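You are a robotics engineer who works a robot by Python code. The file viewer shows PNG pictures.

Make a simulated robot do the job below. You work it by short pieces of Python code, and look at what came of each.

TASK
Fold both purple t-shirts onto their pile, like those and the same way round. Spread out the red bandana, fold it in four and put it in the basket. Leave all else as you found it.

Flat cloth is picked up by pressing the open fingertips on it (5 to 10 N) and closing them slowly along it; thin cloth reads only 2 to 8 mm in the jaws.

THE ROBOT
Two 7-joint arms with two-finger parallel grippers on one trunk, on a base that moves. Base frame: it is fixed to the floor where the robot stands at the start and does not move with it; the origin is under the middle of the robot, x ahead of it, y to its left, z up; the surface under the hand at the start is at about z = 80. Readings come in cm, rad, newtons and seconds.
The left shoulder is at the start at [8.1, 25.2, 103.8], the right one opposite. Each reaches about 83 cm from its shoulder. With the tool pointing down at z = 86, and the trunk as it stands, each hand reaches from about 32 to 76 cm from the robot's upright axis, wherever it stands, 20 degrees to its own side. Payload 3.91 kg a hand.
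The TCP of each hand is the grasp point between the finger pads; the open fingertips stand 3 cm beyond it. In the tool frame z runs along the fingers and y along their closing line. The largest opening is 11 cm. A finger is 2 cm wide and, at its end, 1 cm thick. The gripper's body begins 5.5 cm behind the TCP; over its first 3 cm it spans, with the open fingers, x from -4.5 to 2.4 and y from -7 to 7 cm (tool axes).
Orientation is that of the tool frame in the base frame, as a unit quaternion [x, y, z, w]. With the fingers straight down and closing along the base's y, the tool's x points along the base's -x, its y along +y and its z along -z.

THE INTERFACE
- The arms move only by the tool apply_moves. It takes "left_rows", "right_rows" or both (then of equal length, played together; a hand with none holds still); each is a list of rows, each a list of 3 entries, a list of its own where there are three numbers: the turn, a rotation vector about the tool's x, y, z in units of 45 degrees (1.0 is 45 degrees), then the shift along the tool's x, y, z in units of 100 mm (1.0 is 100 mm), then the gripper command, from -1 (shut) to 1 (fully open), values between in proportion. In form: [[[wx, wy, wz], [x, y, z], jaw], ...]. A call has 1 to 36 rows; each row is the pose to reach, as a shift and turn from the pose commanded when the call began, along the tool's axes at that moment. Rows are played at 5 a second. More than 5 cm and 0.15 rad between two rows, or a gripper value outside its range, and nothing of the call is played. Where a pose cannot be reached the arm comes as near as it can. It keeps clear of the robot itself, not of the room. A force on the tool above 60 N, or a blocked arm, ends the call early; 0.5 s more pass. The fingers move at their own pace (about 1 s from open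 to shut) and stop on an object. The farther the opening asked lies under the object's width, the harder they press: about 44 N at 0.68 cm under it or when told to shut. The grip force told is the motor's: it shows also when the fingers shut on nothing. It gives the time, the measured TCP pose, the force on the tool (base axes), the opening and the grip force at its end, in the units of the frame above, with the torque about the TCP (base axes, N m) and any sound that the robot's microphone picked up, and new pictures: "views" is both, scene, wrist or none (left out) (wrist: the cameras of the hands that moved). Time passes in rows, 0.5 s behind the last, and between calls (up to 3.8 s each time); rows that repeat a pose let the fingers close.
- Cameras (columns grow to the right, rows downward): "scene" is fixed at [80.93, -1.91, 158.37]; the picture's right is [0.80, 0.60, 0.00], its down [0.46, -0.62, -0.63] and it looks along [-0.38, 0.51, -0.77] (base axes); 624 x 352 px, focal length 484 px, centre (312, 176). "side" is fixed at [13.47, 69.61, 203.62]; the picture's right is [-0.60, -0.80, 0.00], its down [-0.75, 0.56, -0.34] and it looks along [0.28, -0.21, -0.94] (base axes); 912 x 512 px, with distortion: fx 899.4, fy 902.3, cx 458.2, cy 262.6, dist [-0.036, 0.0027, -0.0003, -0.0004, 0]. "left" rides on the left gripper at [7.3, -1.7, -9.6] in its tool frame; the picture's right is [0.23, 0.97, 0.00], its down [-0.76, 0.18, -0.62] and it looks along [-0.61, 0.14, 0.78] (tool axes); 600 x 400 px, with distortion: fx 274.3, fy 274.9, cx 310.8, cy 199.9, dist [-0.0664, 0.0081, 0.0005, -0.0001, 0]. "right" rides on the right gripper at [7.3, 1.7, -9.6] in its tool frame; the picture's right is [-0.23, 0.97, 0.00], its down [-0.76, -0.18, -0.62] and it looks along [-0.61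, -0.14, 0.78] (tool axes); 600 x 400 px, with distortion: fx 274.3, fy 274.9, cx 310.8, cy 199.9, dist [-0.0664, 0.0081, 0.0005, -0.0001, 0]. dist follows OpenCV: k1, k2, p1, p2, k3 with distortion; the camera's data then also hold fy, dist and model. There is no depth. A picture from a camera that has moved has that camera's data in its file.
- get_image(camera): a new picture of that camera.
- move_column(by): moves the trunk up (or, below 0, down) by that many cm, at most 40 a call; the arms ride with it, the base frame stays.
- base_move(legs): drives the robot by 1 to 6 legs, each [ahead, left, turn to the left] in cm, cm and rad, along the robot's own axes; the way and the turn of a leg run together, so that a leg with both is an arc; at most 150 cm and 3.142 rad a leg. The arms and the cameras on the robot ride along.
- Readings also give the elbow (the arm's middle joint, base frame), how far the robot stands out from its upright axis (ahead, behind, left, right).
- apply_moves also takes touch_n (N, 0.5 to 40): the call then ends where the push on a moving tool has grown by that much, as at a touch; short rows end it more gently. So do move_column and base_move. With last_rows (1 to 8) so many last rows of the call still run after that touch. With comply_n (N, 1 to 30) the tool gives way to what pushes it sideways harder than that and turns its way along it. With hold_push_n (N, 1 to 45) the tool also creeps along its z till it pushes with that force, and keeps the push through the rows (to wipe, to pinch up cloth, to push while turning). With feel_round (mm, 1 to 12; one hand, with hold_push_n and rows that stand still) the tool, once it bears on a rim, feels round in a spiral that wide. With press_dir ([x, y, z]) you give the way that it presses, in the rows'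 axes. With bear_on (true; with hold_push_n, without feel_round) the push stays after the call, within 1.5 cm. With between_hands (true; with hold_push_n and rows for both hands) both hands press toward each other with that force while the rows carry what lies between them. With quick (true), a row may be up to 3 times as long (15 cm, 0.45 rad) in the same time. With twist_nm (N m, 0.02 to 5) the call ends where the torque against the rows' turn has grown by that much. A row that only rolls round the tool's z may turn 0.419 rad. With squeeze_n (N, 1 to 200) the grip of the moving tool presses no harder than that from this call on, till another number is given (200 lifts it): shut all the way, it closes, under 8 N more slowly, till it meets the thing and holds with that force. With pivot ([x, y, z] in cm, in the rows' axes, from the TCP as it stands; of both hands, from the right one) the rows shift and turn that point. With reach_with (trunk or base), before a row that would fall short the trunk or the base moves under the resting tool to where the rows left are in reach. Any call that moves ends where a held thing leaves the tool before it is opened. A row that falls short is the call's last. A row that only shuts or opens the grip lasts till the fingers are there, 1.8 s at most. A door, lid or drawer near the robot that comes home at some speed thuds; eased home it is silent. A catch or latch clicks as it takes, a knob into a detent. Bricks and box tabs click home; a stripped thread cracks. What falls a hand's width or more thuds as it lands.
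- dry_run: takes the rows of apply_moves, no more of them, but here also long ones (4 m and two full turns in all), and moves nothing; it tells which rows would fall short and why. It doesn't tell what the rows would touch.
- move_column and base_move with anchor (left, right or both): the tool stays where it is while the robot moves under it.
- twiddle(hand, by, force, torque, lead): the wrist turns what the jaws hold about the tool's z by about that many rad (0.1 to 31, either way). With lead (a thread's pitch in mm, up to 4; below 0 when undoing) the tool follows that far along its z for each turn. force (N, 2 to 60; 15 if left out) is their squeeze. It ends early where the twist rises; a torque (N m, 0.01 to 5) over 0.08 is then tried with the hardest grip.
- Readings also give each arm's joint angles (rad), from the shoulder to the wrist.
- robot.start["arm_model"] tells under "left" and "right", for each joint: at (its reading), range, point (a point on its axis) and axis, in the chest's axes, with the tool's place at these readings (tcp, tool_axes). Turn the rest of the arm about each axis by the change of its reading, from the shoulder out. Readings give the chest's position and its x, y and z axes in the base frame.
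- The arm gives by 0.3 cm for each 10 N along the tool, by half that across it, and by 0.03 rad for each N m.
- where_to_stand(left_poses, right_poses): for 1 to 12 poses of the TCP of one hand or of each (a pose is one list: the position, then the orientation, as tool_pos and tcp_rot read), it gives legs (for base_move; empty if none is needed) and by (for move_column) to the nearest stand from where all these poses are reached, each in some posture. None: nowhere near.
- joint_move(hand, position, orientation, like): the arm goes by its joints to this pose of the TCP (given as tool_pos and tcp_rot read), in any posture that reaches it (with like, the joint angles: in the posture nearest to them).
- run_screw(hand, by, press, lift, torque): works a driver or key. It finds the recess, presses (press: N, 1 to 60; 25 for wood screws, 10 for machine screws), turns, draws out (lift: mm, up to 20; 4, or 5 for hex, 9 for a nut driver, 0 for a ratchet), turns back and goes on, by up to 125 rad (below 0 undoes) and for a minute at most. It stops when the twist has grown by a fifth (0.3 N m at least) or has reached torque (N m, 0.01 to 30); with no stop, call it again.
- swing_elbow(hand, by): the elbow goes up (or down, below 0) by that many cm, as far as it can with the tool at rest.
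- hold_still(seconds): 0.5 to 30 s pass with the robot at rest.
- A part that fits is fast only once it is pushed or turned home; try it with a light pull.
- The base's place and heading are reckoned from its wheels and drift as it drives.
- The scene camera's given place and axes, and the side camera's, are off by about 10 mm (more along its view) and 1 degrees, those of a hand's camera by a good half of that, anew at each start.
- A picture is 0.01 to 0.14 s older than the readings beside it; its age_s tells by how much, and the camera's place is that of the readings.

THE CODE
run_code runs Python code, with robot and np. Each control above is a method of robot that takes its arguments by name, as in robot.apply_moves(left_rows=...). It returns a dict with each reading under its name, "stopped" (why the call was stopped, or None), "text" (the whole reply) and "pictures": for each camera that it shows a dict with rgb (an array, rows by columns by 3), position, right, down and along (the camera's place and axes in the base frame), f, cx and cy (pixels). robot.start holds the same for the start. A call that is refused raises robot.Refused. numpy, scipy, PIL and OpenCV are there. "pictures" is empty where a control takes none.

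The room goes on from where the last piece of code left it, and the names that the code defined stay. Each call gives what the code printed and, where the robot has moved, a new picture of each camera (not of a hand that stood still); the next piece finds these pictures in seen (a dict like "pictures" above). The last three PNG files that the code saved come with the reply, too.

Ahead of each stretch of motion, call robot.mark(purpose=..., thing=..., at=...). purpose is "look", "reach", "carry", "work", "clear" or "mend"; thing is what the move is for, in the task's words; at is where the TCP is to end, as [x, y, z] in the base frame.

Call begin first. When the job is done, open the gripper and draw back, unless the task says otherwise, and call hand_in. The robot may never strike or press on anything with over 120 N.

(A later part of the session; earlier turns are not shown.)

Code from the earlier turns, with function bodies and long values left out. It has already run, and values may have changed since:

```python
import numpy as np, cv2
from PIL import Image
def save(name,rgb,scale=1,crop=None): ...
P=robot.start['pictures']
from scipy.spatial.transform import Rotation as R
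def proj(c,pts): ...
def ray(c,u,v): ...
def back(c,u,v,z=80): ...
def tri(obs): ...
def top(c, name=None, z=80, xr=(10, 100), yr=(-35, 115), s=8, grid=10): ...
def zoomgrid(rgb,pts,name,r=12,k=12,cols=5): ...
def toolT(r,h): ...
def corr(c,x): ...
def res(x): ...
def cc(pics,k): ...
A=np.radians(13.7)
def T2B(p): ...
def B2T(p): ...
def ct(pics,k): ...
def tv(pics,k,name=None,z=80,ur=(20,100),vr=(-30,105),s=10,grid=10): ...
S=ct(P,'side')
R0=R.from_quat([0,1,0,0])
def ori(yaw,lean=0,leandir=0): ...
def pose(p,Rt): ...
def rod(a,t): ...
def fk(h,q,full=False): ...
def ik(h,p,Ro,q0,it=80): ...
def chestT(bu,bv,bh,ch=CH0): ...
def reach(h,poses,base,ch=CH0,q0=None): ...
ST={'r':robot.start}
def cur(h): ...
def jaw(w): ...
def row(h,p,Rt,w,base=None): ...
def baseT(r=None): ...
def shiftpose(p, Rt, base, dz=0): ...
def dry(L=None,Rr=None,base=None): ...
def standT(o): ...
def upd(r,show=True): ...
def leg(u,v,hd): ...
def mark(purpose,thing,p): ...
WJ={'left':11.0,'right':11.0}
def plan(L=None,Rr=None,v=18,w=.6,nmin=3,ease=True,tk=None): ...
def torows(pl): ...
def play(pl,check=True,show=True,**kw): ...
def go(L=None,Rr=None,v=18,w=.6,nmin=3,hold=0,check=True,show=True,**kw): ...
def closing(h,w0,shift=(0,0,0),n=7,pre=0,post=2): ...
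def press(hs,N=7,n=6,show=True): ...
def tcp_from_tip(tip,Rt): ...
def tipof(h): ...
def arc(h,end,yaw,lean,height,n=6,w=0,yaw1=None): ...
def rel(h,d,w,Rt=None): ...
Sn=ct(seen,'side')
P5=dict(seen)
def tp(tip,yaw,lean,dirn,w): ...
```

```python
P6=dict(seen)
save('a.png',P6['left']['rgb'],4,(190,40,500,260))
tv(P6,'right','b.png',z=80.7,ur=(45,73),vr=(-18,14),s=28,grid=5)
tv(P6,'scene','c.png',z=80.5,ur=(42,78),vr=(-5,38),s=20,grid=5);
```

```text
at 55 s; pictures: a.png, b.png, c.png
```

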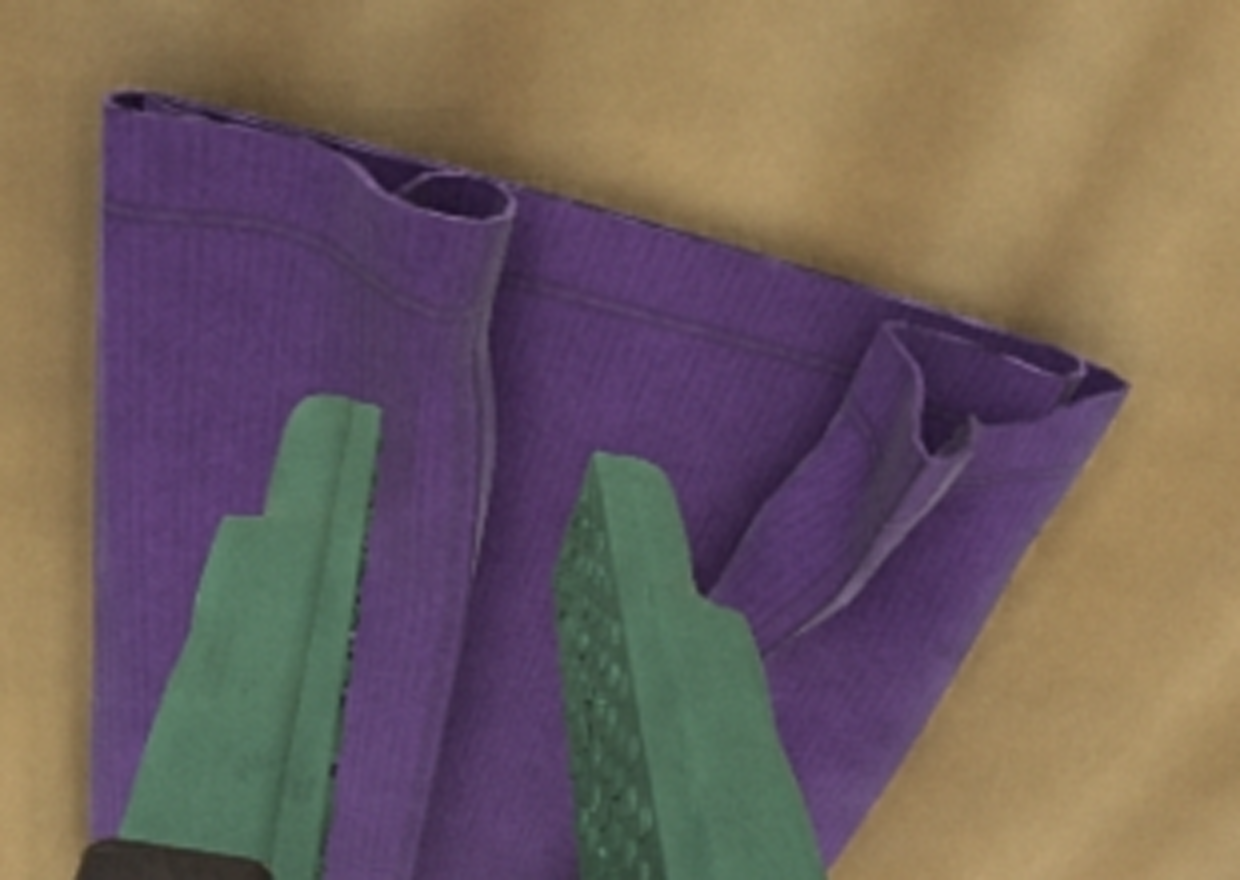

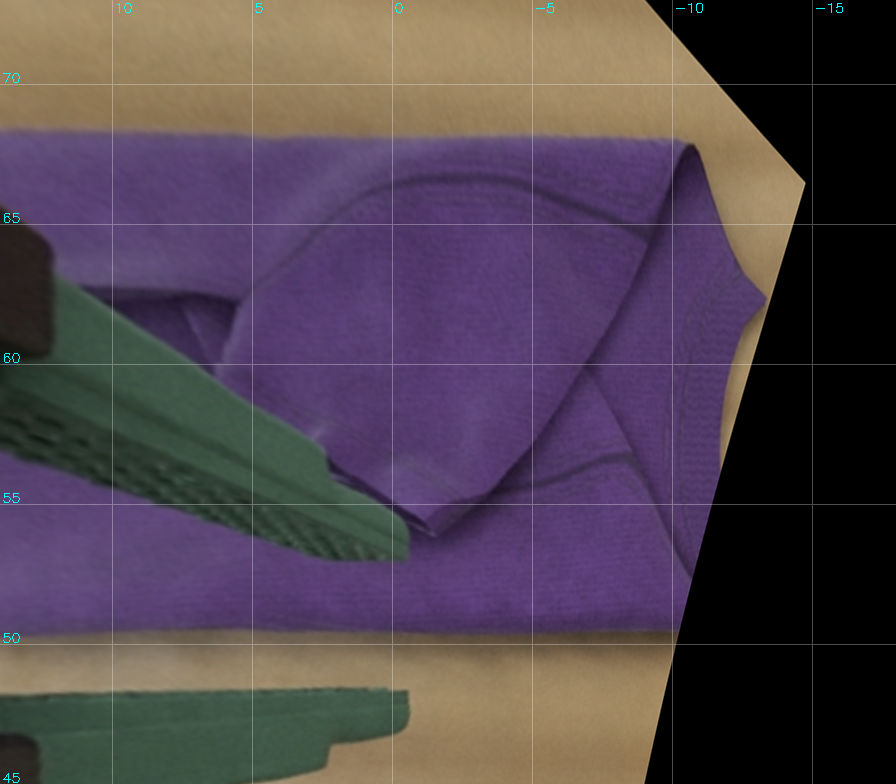

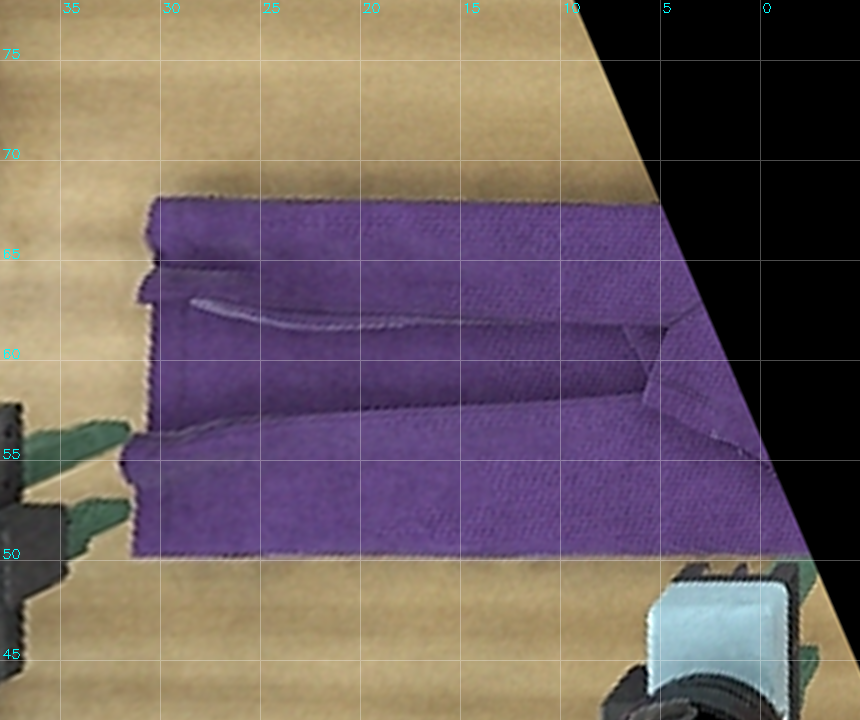

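```python
def standT(o):
    if o.get('legs') is None: return None
    x,y,h=ST['r']['robot x, y, heading']
    for a,l,t in o['legs']:
        x+=a*np.cos(h)-l*np.sin(h);y+=a*np.sin(h)+l*np.cos(h);h+=t
    p=B2T([x,y,0]);return [round(float(a),1) for a in(p[0],p[1],np.degrees(h-A),o['by'])]
def wts(L=None,Rr=None):
    kw={}
    if L:kw['left_poses']=[pose(*a[:2]) for a in L]
    if Rr:kw['right_poses']=[pose(*a[:2]) for a in Rr]
    return standT(robot.where_to_stand(**kw))
print('pile',wts([((51,86,108),ori(-90)),((29,86,86),ori(-90))],[((51,71,108),ori(90)),((29,71,86),ori(90))]))
for u,v in[(30,90),(30,110),(30,130),(10,110),(60,110),(-10,100),(50,-40),(50,-60),(70,-30)]:
    print((u,v),wts([((u,v,90),ori(0))]),wts(None,[((u,v,90),ori(0))]))
Cs=ct(P,'scene')
for z in(60,70,80,90,100):print(z,[back(Cs,u,v,z).round(0).tolist()[:2] for u,v in[(130,30),(172,0),(23,0)]])
# head corners
print(tri([(ct(P6,'side'),648,362),(ct(P6,'scene'),232,8)]),tri([(ct(P6,'side'),556,55),(ct(P6,'scene'),112,137)]))
```

```text
pile [11.9, 42.9, 30.3, 10.0]
(30, 90) [12.1, 20.4, 0.3, 0.0] [4.4, 42.9, 60.3, 0.0]
(30, 110) [12.0, 35.4, 0.3, 0.0] [4.4, 42.9, 90.3, 0.0]
(30, 130) [19.4, 50.4, 0.3, 0.0] None
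(10, 110) [12.0, 35.4, 0.3, 0.0] [-48.1, 57.6, 90.3, 10.0]
(60, 110) [19.4, 50.4, 0.3, 0.0] [131.5, 133.5, -89.7, 0.0]
(-10, 100) [-3.0, 27.8, 0.3, 0.0] [-40.6, 42.6, 90.3, 0.0]
(50, -40) [-2.7, -32.2, -14.7, 0.0] [12.1, 12.9, 0.3, 0.0]
(50, -60) [12.4, -54.6, 0.3, 0.0] [-2.8, -9.7, 0.3, 0.0]
(70, -30) [12.4, -54.6, 0.3, 0.0] [12.1, 12.9, 15.3, 0.0]
60 [[-39.0, 91.0], [-36.0, 114.0], [-88.0, 91.0]]
70 [[-27.0, 80.0], [-25.0, 100.0], [-72.0, 80.0]]
80 [[-15.0, 69.0], [-13.0, 87.0], [-55.0, 69.0]]
90 [[-3.0, 57.0], [-2.0, 73.0], [-38.0, 57.0]]
100 [[9.0, 46.0], [10.0, 59.0], [-21.0, 46.0]]
(array([ 32.77610744,  38.03818922, 116.01402498]), [np.float64(6.067803857766553), np.float64(6.0678038577665685)]) (array([ 49.86390356,   9.16667403, 120.10341681]), [np.float64(7.321610223075583), np.float64(7.321610223075587)])
at 55 s; pictures: scene, side
```

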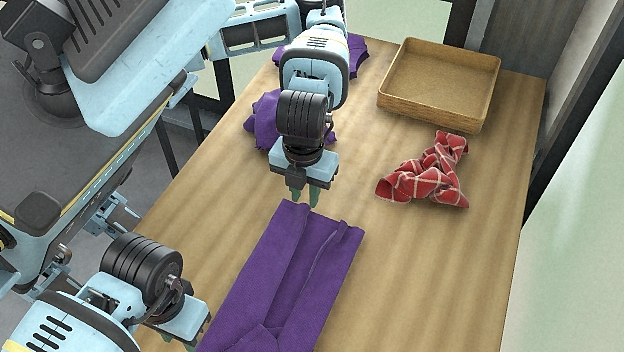

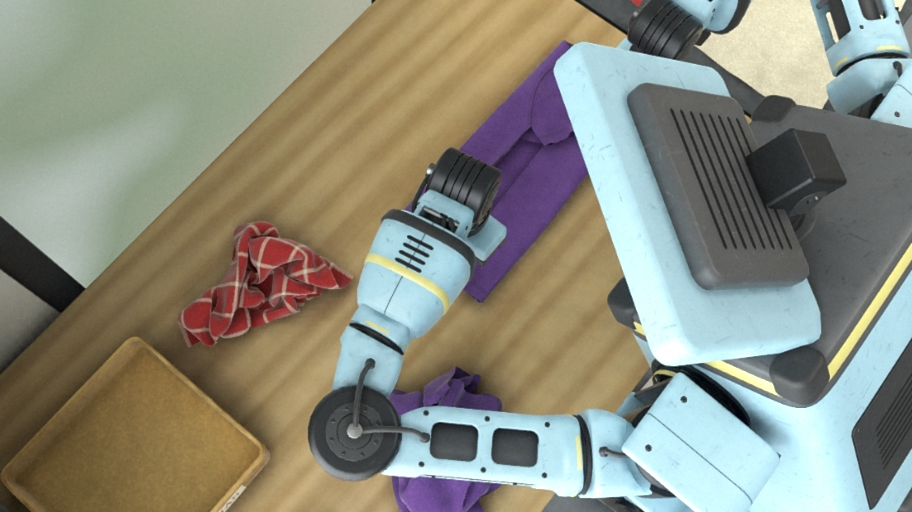

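```python
def ori2(yaw,lu=0,lv=0):
    """wrist leans lu deg toward +u and lv deg toward +v"""
    return R.from_rotvec([-np.radians(lv),0,0])*R.from_rotvec([0,np.radians(lu),0])*R.from_euler('z',yaw,degrees=True)*R0
def T(tip,Rt,w=0): return (tcp_from_tip(tip,Rt),Rt,w)
def dry3(L,Rr,base): return dry([a[:2] for a in L] if L else None,[a[:2] for a in Rr] if Rr else None,base)['text']
for base in[(13,14,-18),(13,18,-25)]:
  for lu in(0,6):
    L=[T((62,15,88),ori2(-120)),T((66.4,-9.5,84),ori2(-180,lu)),T((66.4,-9.5,80.3),ori2(-180,lu)),T((66.4,-4,88),ori2(-180,lu,5)),T((66.4,4,93),ori2(-180,lu,10))]
    Rr=[T((48,-10,87),ori2(60)),T((51.8,-10,84),ori2(0,-lu)),T((51.8,-10,80.3),ori2(0,-lu)),T((51.8,-4,88),ori2(0,-lu,5)),T((51.8,4,93),ori2(0,-lu,10))]
    print(base,lu,dry3(L,Rr,base))
    b2=(base[0],base[1]+14,base[2])
    L=[L[0],T((66.4,18,91),ori2(-180,lu,10)),T((66.4,26,82),ori2(-180,lu,25)),T((66.4,34,82),ori2(-180,lu,0))]
    Rr=[T((48,8,87),ori2(60)),T((51.8,18,91),ori2(0,-lu,10)),T((51.8,26,82),ori2(0,-lu,25)),T((51.8,34,82),ori2(0,-lu,0))]
    print('   ',b2,dry3(L,Rr,b2))
for px1,px2 in[((645,105),(562,48)),((760,437),(660,367))]:
    d=np.array([9.6,-.1,0]);c2=dict(S);c2['position']=S['position']-d
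    print('head',tri([(S,*px1),(c2,*px2)])[0]-[2.9,13.3,0])
```

```text
(13, 14, -18) 0 every row is in reach
    (13, 28, -18) right hand would fall short: row 3, 4 (row 3: the arm would meet the robot's body; short by 2.1 cm and 0.035 rad; the last pose is in reach with the trunk moved by 10.0 cm; with reach_with the robot looks for a place from which the rows are in reach)
(13, 14, -18) 6 every row is in reach
    (13, 28, -18) right hand would fall short: row 3, 4 (row 3: the arm would meet the robot's body; short by 2.1 cm and 0.035 rad; the last pose is in reach with the trunk moved by 5.0 cm; with reach_with the robot looks for a place from which the rows are in reach)
(13, 18, -25) 0 every row is in reach
    (13, 32, -25) right hand would fall short: row 3, 4 (row 3: the arm would meet the robot's body; short by 3.2 cm and 0.07 rad; the last pose is in reach with the trunk moved by 10.0 cm; with reach_with the robot looks for a place from which the rows are in reach)
(13, 18, -25) 6 every row is in reach
    (13, 32, -25) right hand would fall short: row 3, 4 (row 3: the arm would meet the robot's body; short by 2.0 cm and 0.035 rad; the last pose is in reach with the trunk moved by 5.0 cm; with reach_with the robot looks for a place from which the rows are in reach)
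head [ 39.02721987   6.86459246 130.42132581]
head [ 14.26997921  26.17650649 130.77881152]
at 55 s; pictures: scene, side
```

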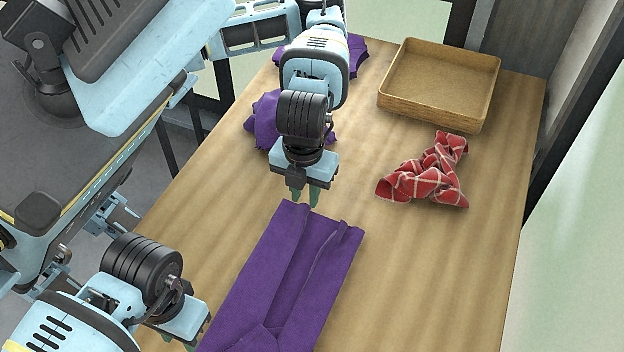

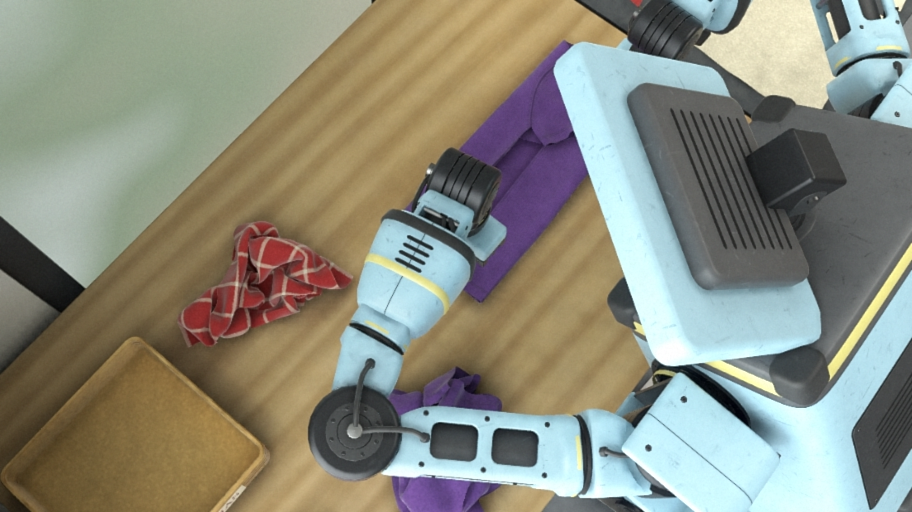

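```python
lu=4
for b2 in[(13,33,-18),(12,33,-15),(12,32,-12)]:
    L=[T((62,25,88),ori2(-120)),T((66.4,18,91),ori2(-180,lu,10)),T((66.4,26,82),ori2(-180,lu,25)),T((66.4,34,82),ori2(-180,lu,0))]
    Rr=[T((48,8,87),ori2(60)),T((51.8,18,91),ori2(0,-lu,10)),T((51.8,26,82),ori2(0,-lu,25)),T((51.8,34,82),ori2(0,-lu,0))]
    print('   ',b2,dry3(L,Rr,b2))
for base in[(12,13,-15),(12,13,-12)]:
    L=[T((62,15,88),ori2(-120)),T((66.4,-9.5,84),ori2(-180,lu)),T((66.4,-9.5,80.3),ori2(-180,lu)),T((66.4,-4,88),ori2(-180,lu,5)),T((66.4,0,92),ori2(-180,lu,10))]
    Rr=[T((48,-10,87),ori2(60)),T((51.8,-10,84),ori2(0,-lu)),T((51.8,-10,80.3),ori2(0,-lu)),T((51.8,-4,88),ori2(0,-lu,5)),T((51.8,0,92),ori2(0,-lu,10))]
    print(base,lu,dry3(L,Rr,base))
for base in[(11,13,10),(11,13,20),(11,16,10)]:
    L=[T((50,25,88),ori2(-40)),T((52,10,86),ori2(0,-lu)),T((52,10,80.5),ori2(0,-lu)),T((50,22,100),ori2(-10,-lu))]
    Rr=[T((62,0,88),ori2(130)),T((66,10,86),ori2(180,lu)),T((66,10,80.5),ori2(180,lu)),T((63.5,19.5,100),ori2(170,lu))]
    print('spine',base,dry3(L,Rr,base))
```

```text
(13, 33, -18) every row is in reach
    (12, 33, -15) every row is in reach
    (12, 32, -12) every row is in reach
(12, 13, -15) 4 every row is in reach
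(12, 13, -12) 4 left hand would fall short: row 2, 3 (row 2: the arm would meet the robot's body; short by 1.2 cm and 0.052 rad; another posture of the arm reaches the last pose; with reach_with the robot looks for a place from which the rows are in reach)
spine (11, 13, 10) left hand would fall short: row 4 (row 4: the arm would meet the robot's body; short by 0.7 cm and 0.0 rad; the last pose is in reach with the trunk moved by 5.0 cm; with reach_with the robot looks for a place from which the rows are in reach)
spine (11, 13, 20) left hand would fall short: row 2 (row 2: the arm would meet the robot's body; short by 0.8 cm and 0.035 rad; another posture of the arm reaches the last pose; with reach_with the robot looks for a place from which the rows are in reach)
spine (11, 16, 10) left hand would fall short: row 4 (row 4: the arm would meet the robot's body; short by 0.6 cm and 0.0 rad; the last pose is in reach with the trunk moved by 5.0 cm; with reach_with the robot looks for a place from which the rows are in reach)
at 55 s; pictures: scene, side
```

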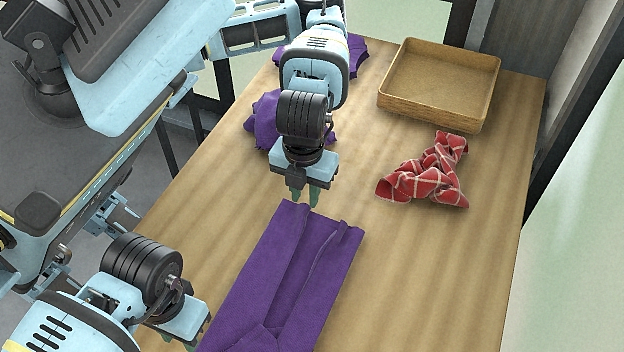

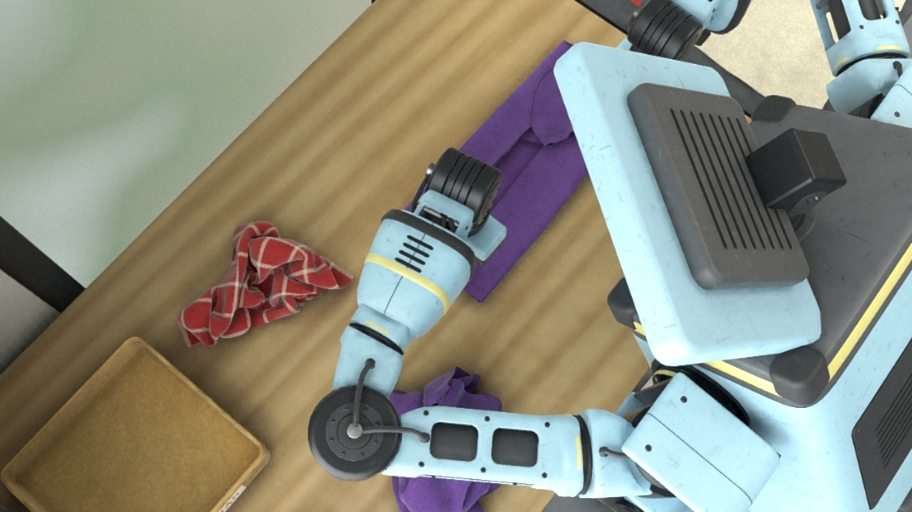

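```python
mark('reach','shoulders of the flat purple t-shirt',(59,-9.5,86))
r=upd(robot.base_move(legs=[leg(12.6,13.4,-18)]))
r=go(L=[T((64,4,87),ori2(-150,2),3.2),T((66.2,-9.3,84.5),ori2(-180,4),3.4)],Rr=[T((48,-12,86.5),ori2(35,-2),3.2),T((52,-9.6,84.5),ori2(0,-4),3.4)],w=.7)
```

```text
t=56.7 stopped=None base=[12.8, 13.8, -18.6]
 left: [59.15, 14.83, 88.91] w=2.51 gf=0.1 F=[-0.2, -0.5, 0.1] q=[2.28, 0.73, -1.57, 2.1, 1.69, -1.59, -0.2]
 right: [43.25, -13.62, 89.9] w=2.97 gf=0.0 F=[0.0, 0.2, -0.2] q=[2.36, 0.8, -1.6, 2.32, 1.75, -1.57, -0.05]
t=59.4 stopped=None base=[12.8, 13.8, -18.6]
 left: [66.32, -9.39, 87.48] w=3.4 gf=0.1 F=[-0.2, -0.0, 0.2] q=[2.19, -0.07, -1.52, 0.96, 1.64, -1.64, -1.78]
 right: [51.77, -9.68, 87.53] w=3.27 gf=0.1 F=[-0.0, -0.2, -0.2] q=[2.34, 0.57, -1.68, 2.06, 1.63, -1.46, 1.16]
  > left joints allow a turn about the tool's z of: [1.222, -4.712]
  > right joints allow a turn about the tool's z of: [1.745, -4.014]
at 59 s; pictures: scene, right, left, side
```

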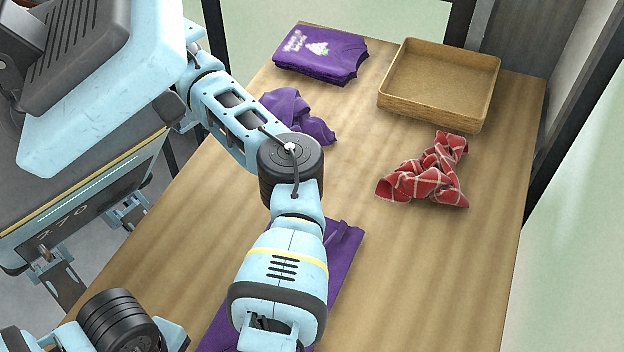

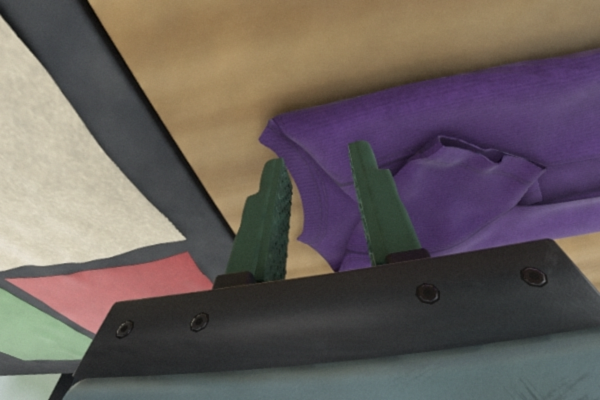

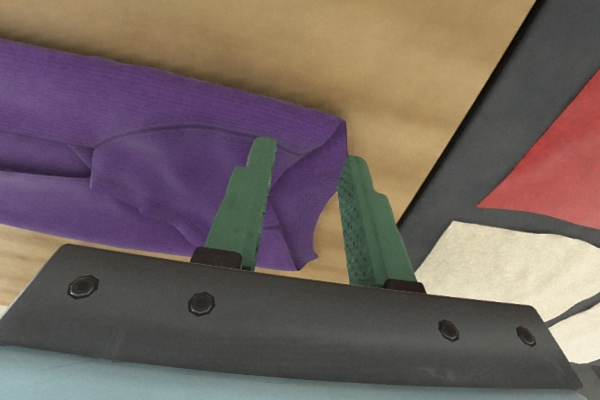

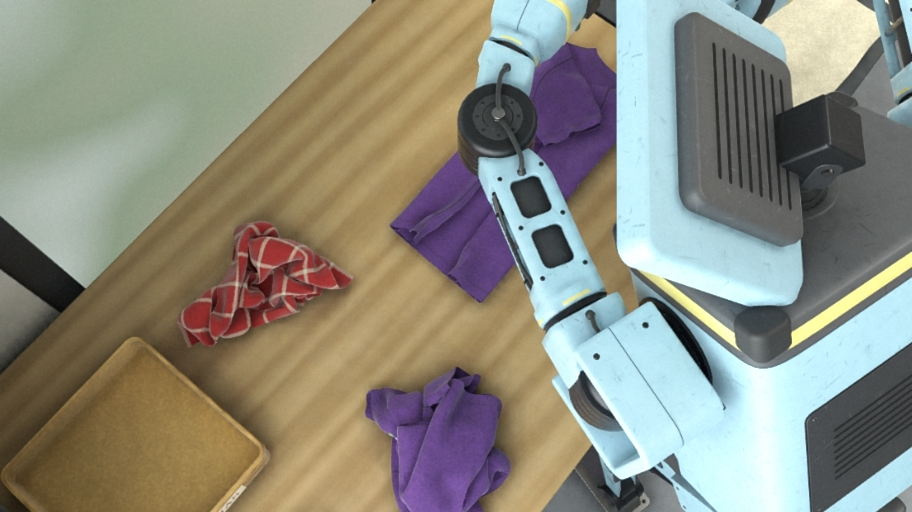

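```python
P7=dict(seen)
def drawtips(im,h,tipc,Rt,w,ur,vr,s):
    for sg in(-1,1):
        q=np.array(tipc)+Rt.apply([[x,sg*(w/2+y),0] for x,y in[(-1,0),(1,0),(1,1),(-1,1)]])
        cv2.polylines(im,[np.int32(np.stack([(vr[1]-q[:,1])*s,(ur[1]-q[:,0])*s],1))],True,(255,255,0),1)
def hv(pics,h,c,z,r=12,s=26,tip=None):
    ur=(c[0]-r,c[0]+r);vr=(c[1]-r,c[1]+r);im=tv(pics,h,z=z,ur=ur,vr=vr,s=s,grid=2)
    drawtips(im,h,tipof(h) if tip is None else tip,cur(h)[1],WJ[h],ur,vr,s);return im
def hv2(pics,cl,cr,zl,zr,name='a.png',**k): Image.fromarray(np.hstack([hv(pics,'left',cl,zl,**k),hv(pics,'right',cr,zr,**k)])).save(name)
hv2(P7,(62,-7),(56,-7),80.4,80.9)
```

```text
at 59 s; pictures: a.png
```

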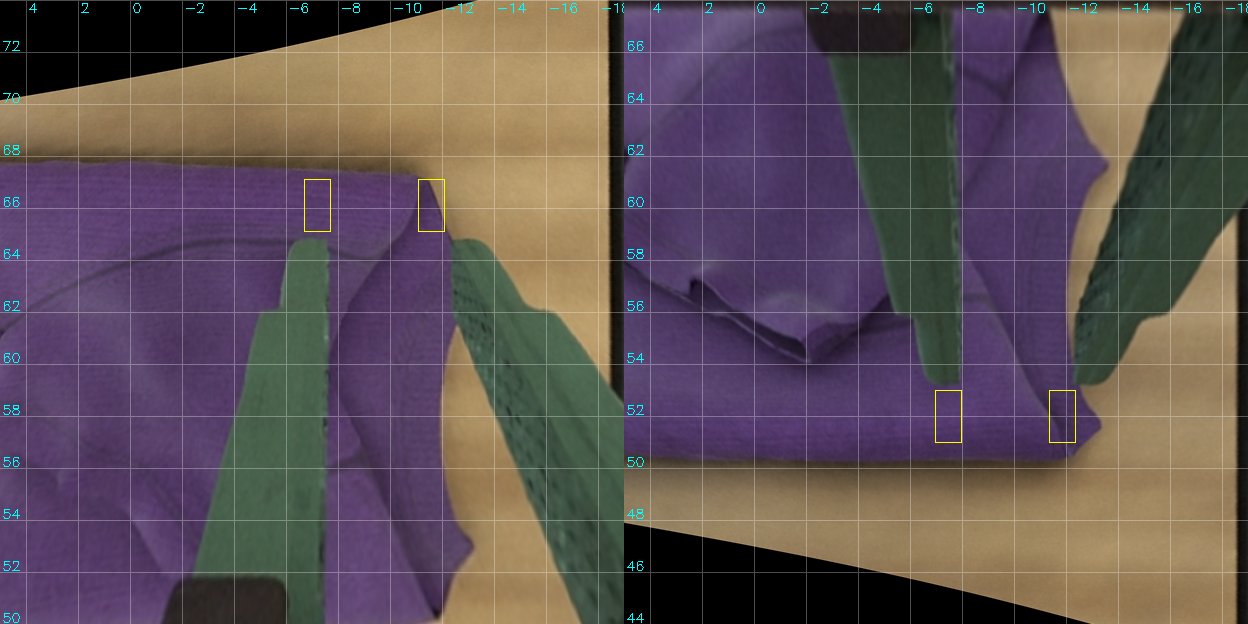

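```python
go(L=[T((66.0,-8.6,82.5),ori2(-180,3),3.7),T((66.0,-8.6,81.0),ori2(-180,3),3.7)],Rr=[T((51.8,-8.9,82.7),ori2(0,-3),3.7),T((51.8,-8.9,81.4),ori2(0,-3),3.7)],v=8,show=False)
r=press(['left','right'],7.5,6)
r=play({'left':closing('left',3.7,(0,.5,0),n=8,post=3),'right':closing('right',3.7,(0,.5,0),n=8,post=3)},check=False,hold_push_n=7.5)
```

```text
t=62.2 stopped=None base=[12.8, 13.8, -18.6]
 left: [66.19, -8.6, 82.92] w=3.7 gf=0.0 F=[-0.2, -0.8, 7.1] q=[2.13, -0.02, -1.58, 1.04, 1.6, -1.56, -1.75]
 right: [51.66, -8.85, 83.48] w=3.66 gf=0.0 F=[-0.2, -0.8, 6.2] q=[2.26, 0.55, -1.72, 2.05, 1.55, -1.42, 1.19]
  > left joints allow a turn about the tool's z of: [1.222, -4.712]
  > right joints allow a turn about the tool's z of: [1.745, -4.189]
t=66.3 stopped=None base=[12.8, 13.8, -18.6]
 left: [66.08, -8.07, 82.87] w=0.36 gf=44.6 F=[-0.3, -0.4, 7.5] q=[2.13, -0.0, -1.58, 1.08, 1.6, -1.56, -1.74]
 right: [51.69, -8.38, 83.43] w=0.2 gf=43.8 F=[-0.4, -1.6, 9.3] q=[2.26, 0.53, -1.72, 2.05, 1.55, -1.42, 1.2]
  > left joints allow a turn about the tool's z of: [1.222, -4.712]
  > right joints allow a turn about the tool's z of: [1.745, -4.189]
at 66 s; pictures: scene, right, left, side
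```

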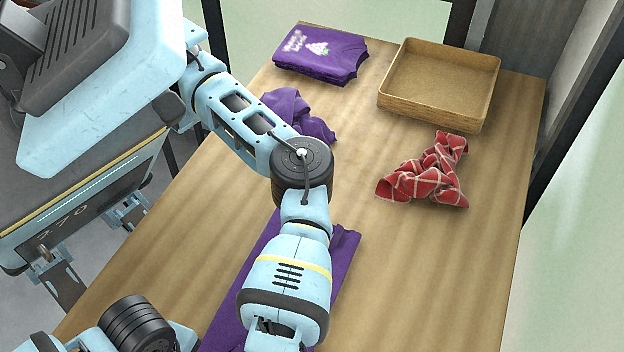

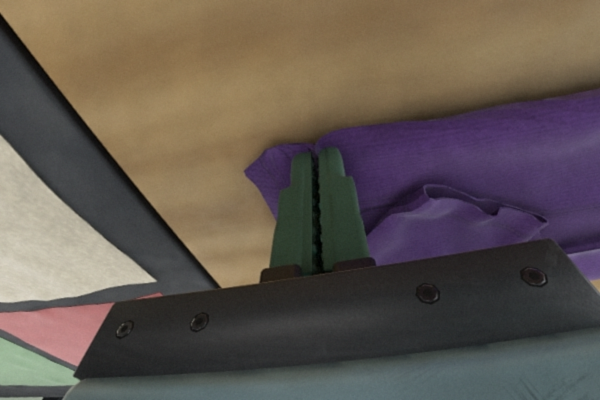

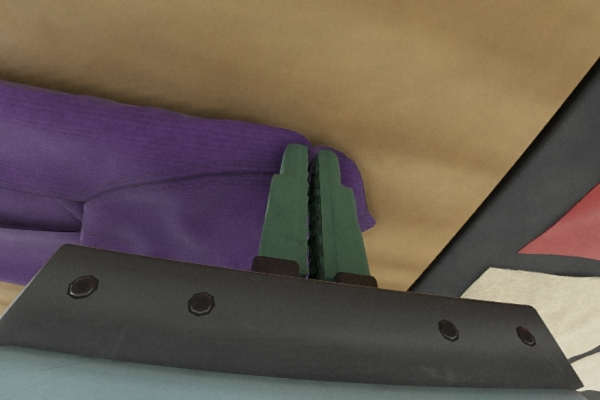

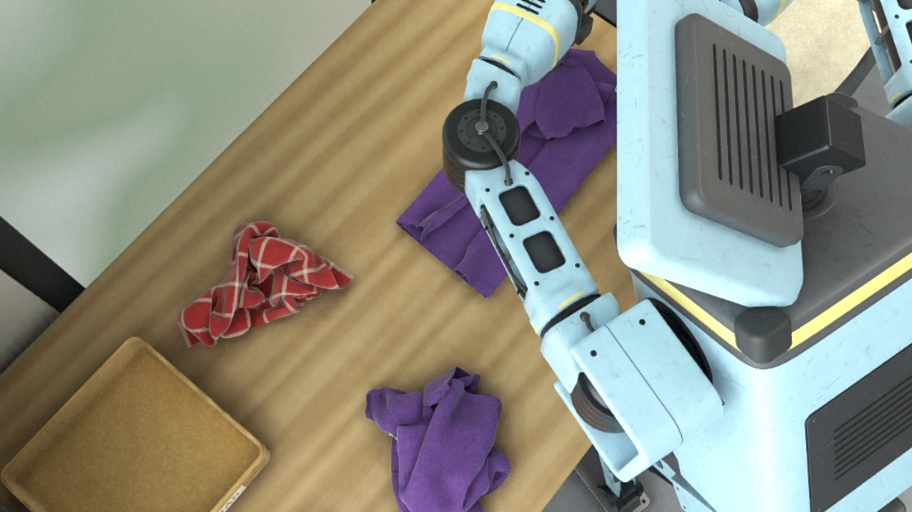

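```python
mark('work','collar half of the flat purple t-shirt',(59,25,85))
tl,tr=tipof('left'),tipof('right')
def pair(vs):
    return ([T((tl[0],v+.15,79.9+z),ori2(-180,4,lv)) for v,z,lv in vs],[T((tr[0],v-.15,80.35+z),ori2(0,-4,lv)) for v,z,lv in vs])
L,Rr=pair([(-7.7,3,1),(-5.4,7.5,4),(-1,11.7,8)])
r=go(L,Rr,v=12)
```

```text
t=68.5 stopped=None base=[12.8, 13.8, -18.6]
 left: [66.18, -0.43, 94.2] w=0.36 gf=44.1 F=[-0.6, -0.3, 0.0] q=[2.25, 0.3, -1.42, 1.44, 1.72, -1.63, -1.66]
 right: [51.67, -0.73, 94.71] w=0.2 gf=44.1 F=[0.3, 0.1, -0.1] q=[2.48, 0.25, -1.58, 1.92, 1.79, -1.64, 1.33]
  > left joints allow a turn about the tool's z of: [1.222, -4.712]
  > right joints allow a turn about the tool's z of: [1.745, -4.363]
at 69 s; pictures: scene, right, left, side
```

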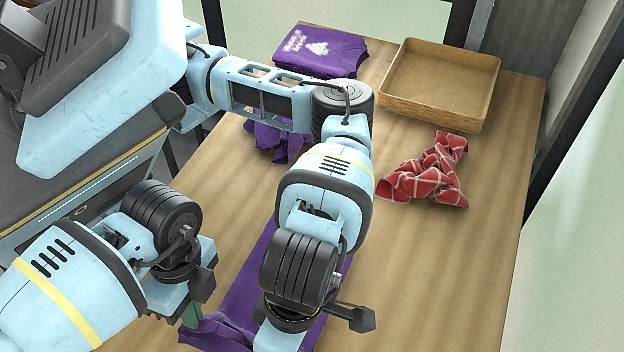

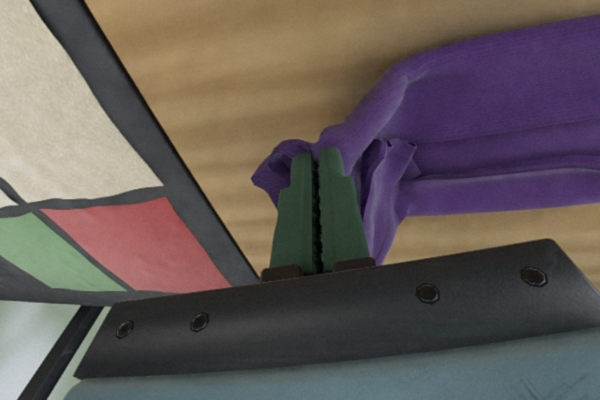

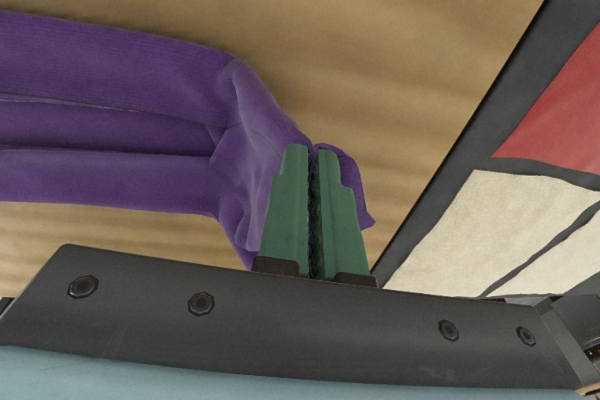

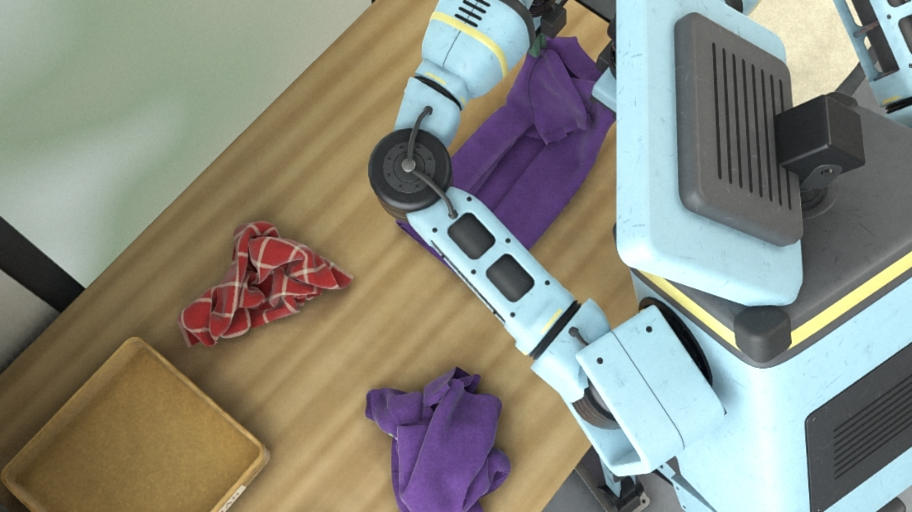

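```python
b=baseT()
r=upd(robot.base_move(legs=[leg(b[0],b[1]+18.5,b[2])]))
print(tipof('left'),tipof('right'))
L,Rr=pair([(21.8,7.5,17),(24.2,3.6,24),(24.8,2.0,27)])
r=go(L,Rr,v=10,hold=1)
```

```text
t=70.8 stopped=None base=[12.8, 32.5, -18.6]
 left: [65.96, 18.42, 94.19] w=0.36 gf=44.2 F=[-0.1, 0.0, 0.0] q=[2.25, 0.3, -1.42, 1.44, 1.72, -1.63, -1.66]
 right: [51.49, 18.12, 94.64] w=0.2 gf=43.9 F=[0.2, -0.3, -0.3] q=[2.48, 0.25, -1.59, 1.92, 1.78, -1.64, 1.33]
[65.74263498 18.02682978 91.22412198] [51.68576434 17.7129054  91.67463564]
t=73.3 stopped=None base=[12.8, 32.5, -18.6]
 left: [66.18, 26.41, 84.57] w=0.36 gf=43.8 F=[-0.5, -0.4, 0.9] q=[1.96, 0.73, -1.38, 1.84, 1.59, -1.21, -1.76]
 right: [51.7, 26.11, 85.01] w=0.2 gf=43.8 F=[0.6, 0.2, 0.6] q=[2.35, -0.19, -1.78, 1.67, 1.63, -1.78, 1.49]
  > left joints allow a turn about the tool's z of: [1.222, -4.712]
  > right joints allow a turn about the tool's z of: [0.175, -4.363]
at 73 s; pictures: scene, right, left, side
```

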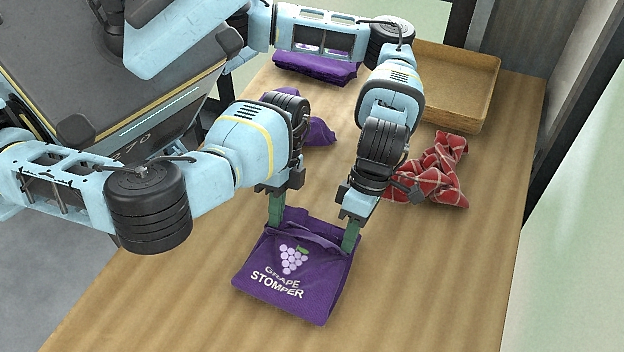

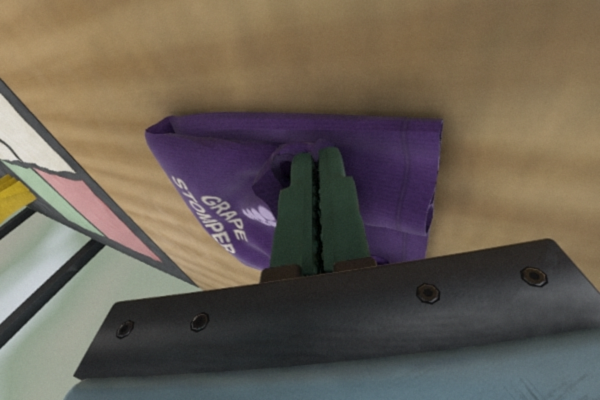

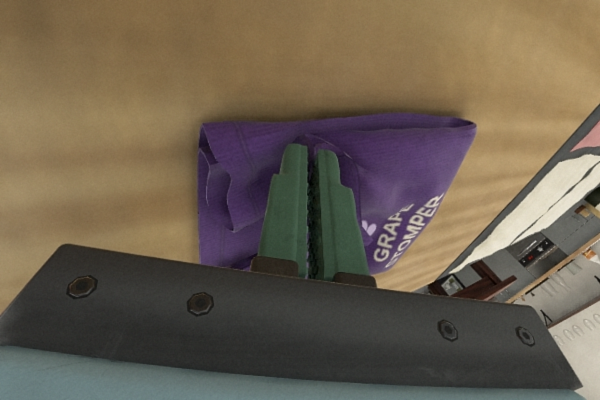

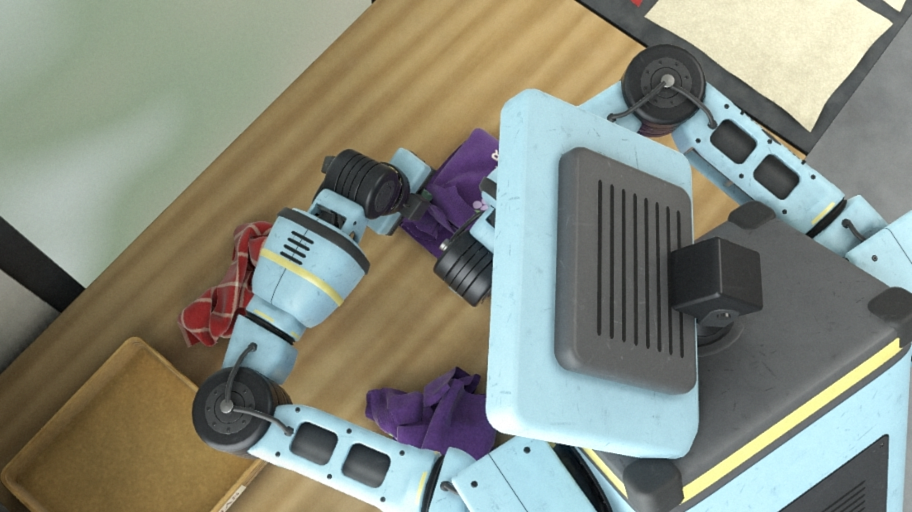

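```python
P8=dict(seen)
tv(P8,'scene','a.png',z=81,ur=(44,74),vr=(0,38),s=26,grid=2)
save('b.png',P8['scene']['rgb'],6,(215,190,385,335))
hv2(P8,(62,22),(56,22),80.4,80.9,'c.png',r=14,s=24)
```

```text
at 73 s; pictures: a.png, b.png, c.png
```

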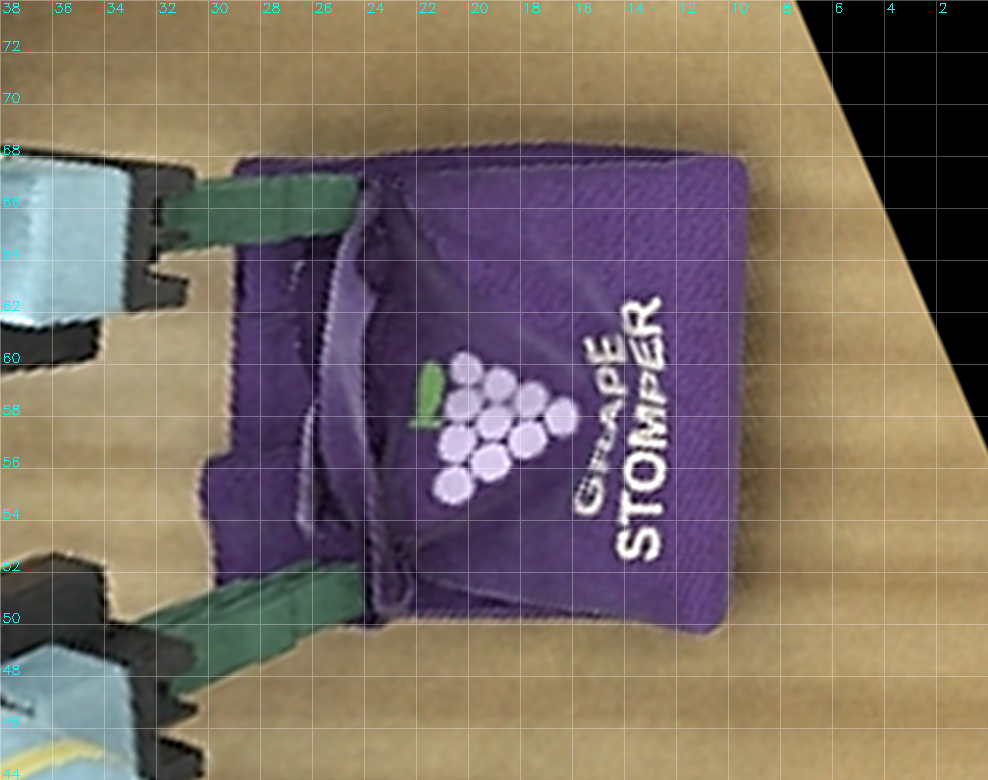

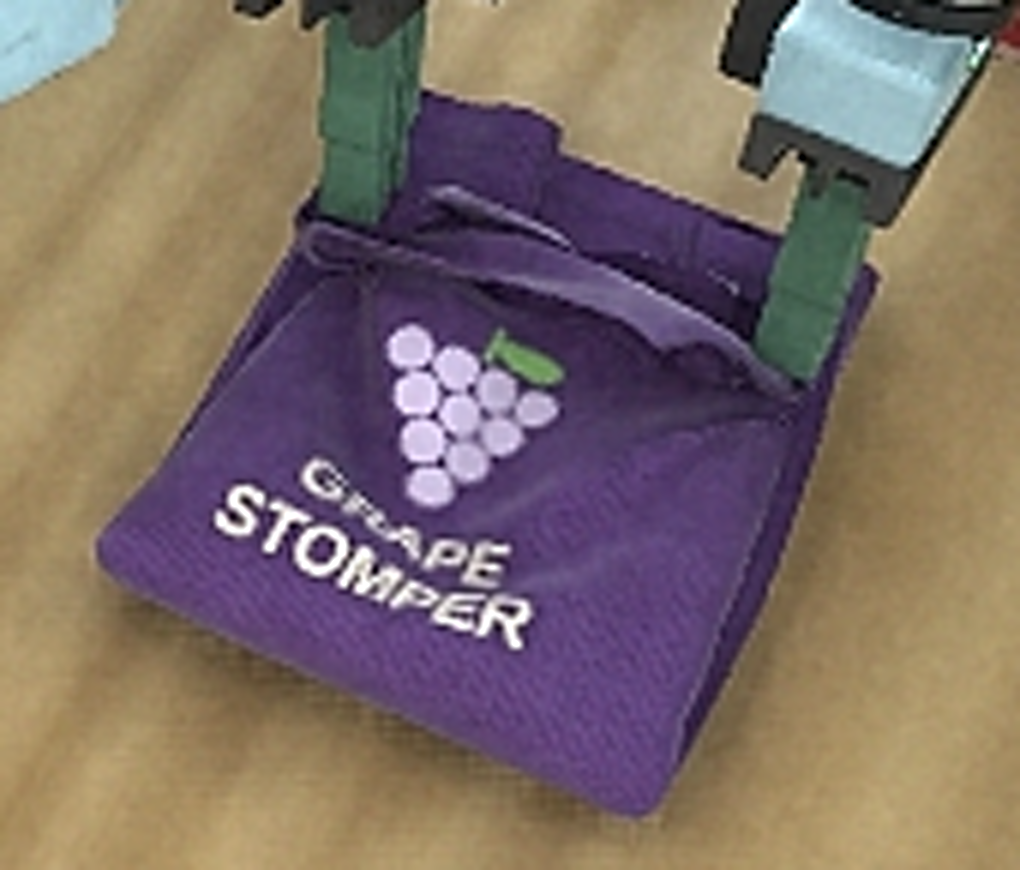

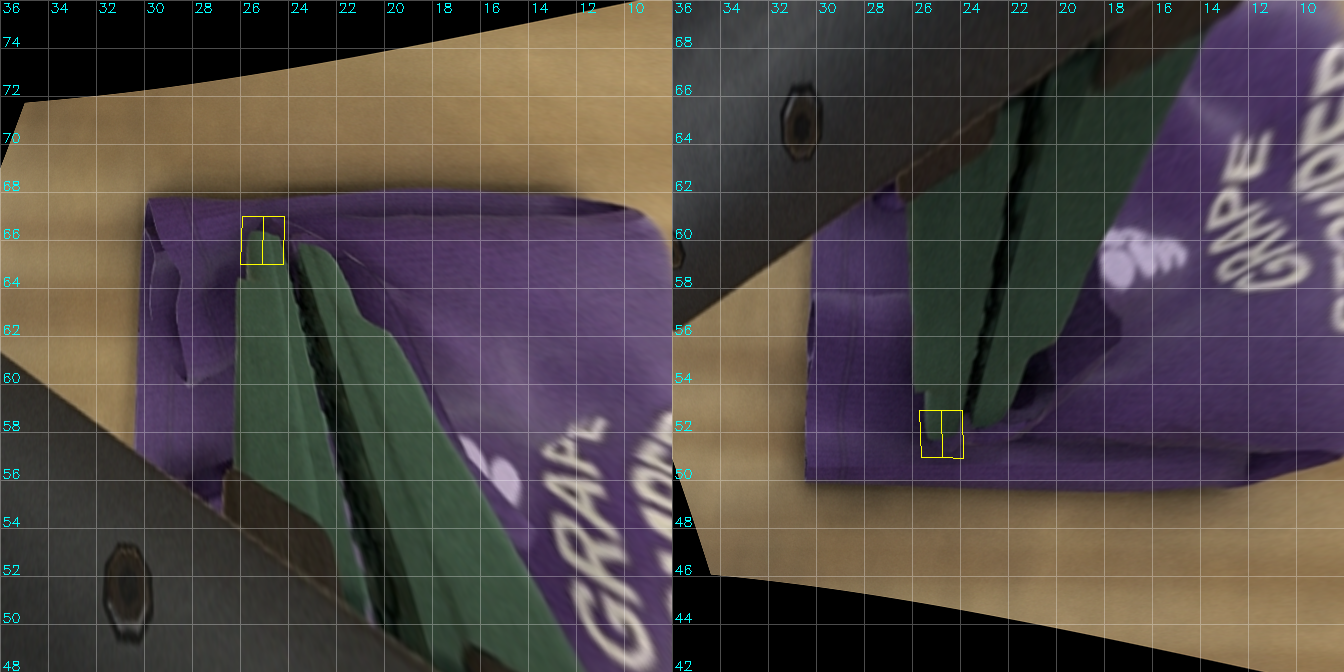

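```python
def pair2(vs):
    return ([T((ul,v+.15,79.9+z),ori2(-180,4,lv),w) for ul,ur,v,z,lv,w in vs],[T((ur,v-.15,80.35+z),ori2(0,-4,lv),w) for ul,ur,v,z,lv,w in vs])
mark('clear','folded purple t-shirt',(59,33,89))
L,Rr=pair2([(66,51.9,25.5,1.9,17,1.6),(66,51.9,26.5,1.5,3,2.2),(65.6,52.1,29,1.4,0,2.2),(65.2,52.3,32.8,1.4,0,2.2),(65.5,52,33.5,6,0,3)])
r=go(L,Rr,v=7,w=.5)
```

```text
t=76.6 stopped=None base=[12.8, 32.5, -18.6]
 left: [65.69, 33.7, 88.92] w=2.9 gf=0.1 F=[0.2, -0.1, 0.1] q=[2.17, 0.7, -1.46, 1.82, 1.68, -1.68, -1.68]
 right: [51.76, 33.42, 89.34] w=2.9 gf=0.2 F=[0.1, -0.0, -0.1] q=[2.3, -0.13, -1.54, 1.7, 1.64, -1.56, 1.49]
  > left joints allow a turn about the tool's z of: [1.222, -4.712]
  > right joints allow a turn about the tool's z of: [1.571, -4.363]
at 77 s; pictures: scene, right, left, side
```

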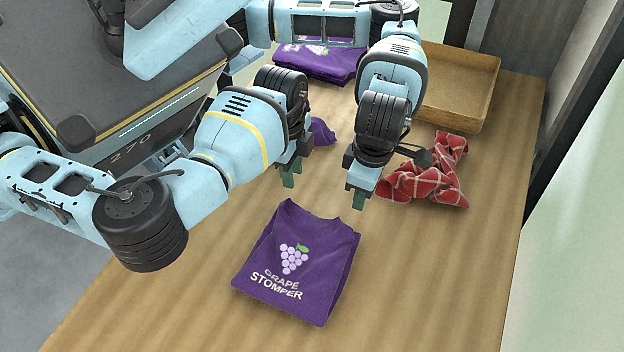

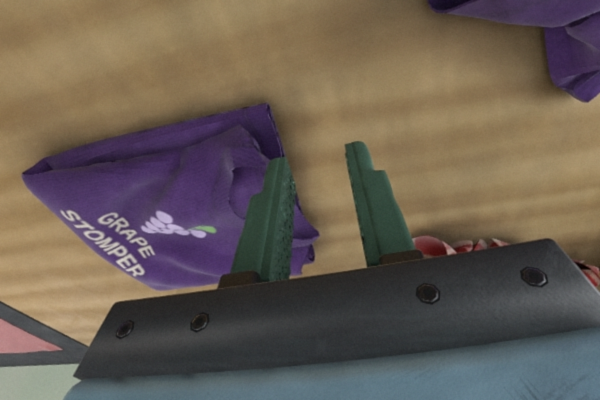

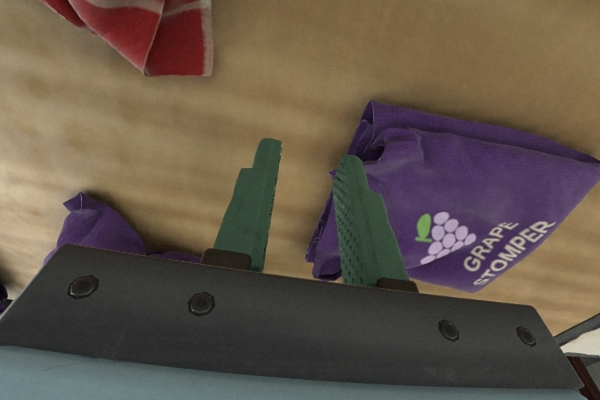

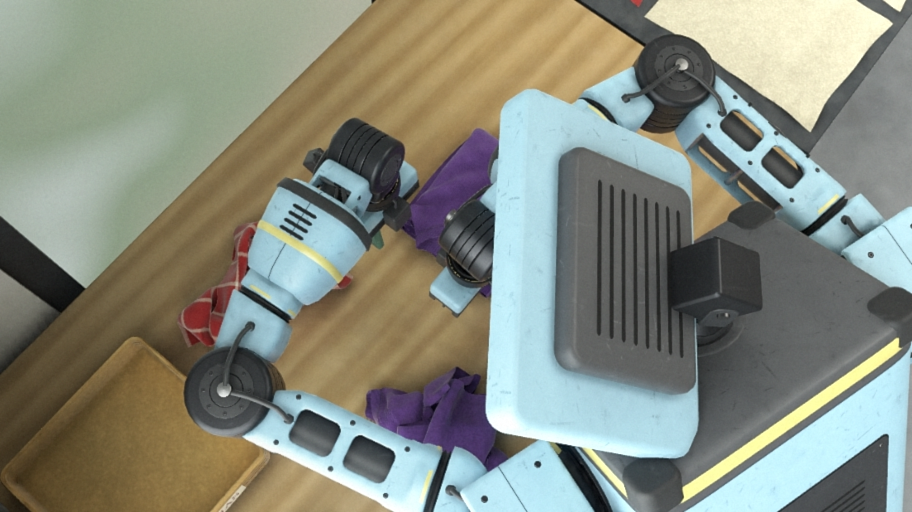

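```python
P9=dict(seen)
tv(P9,'scene','a.png',z=81.3,ur=(44,74),vr=(0,38),s=26,grid=2)
save('b.png',P9['scene']['rgb'],6,(215,190,385,335))
a=cv2.resize(P9['left']['rgb'][80:300,290:600],None,fx=2.5,fy=2.5,interpolation=cv2.INTER_CUBIC);b=cv2.resize(P9['right']['rgb'][80:300,10:320],None,fx=2.5,fy=2.5,interpolation=cv2.INTER_CUBIC)
Image.fromarray(np.hstack([a,b])).save('c.png')
```

```text
at 77 s; pictures: a.png, b.png, c.png
```

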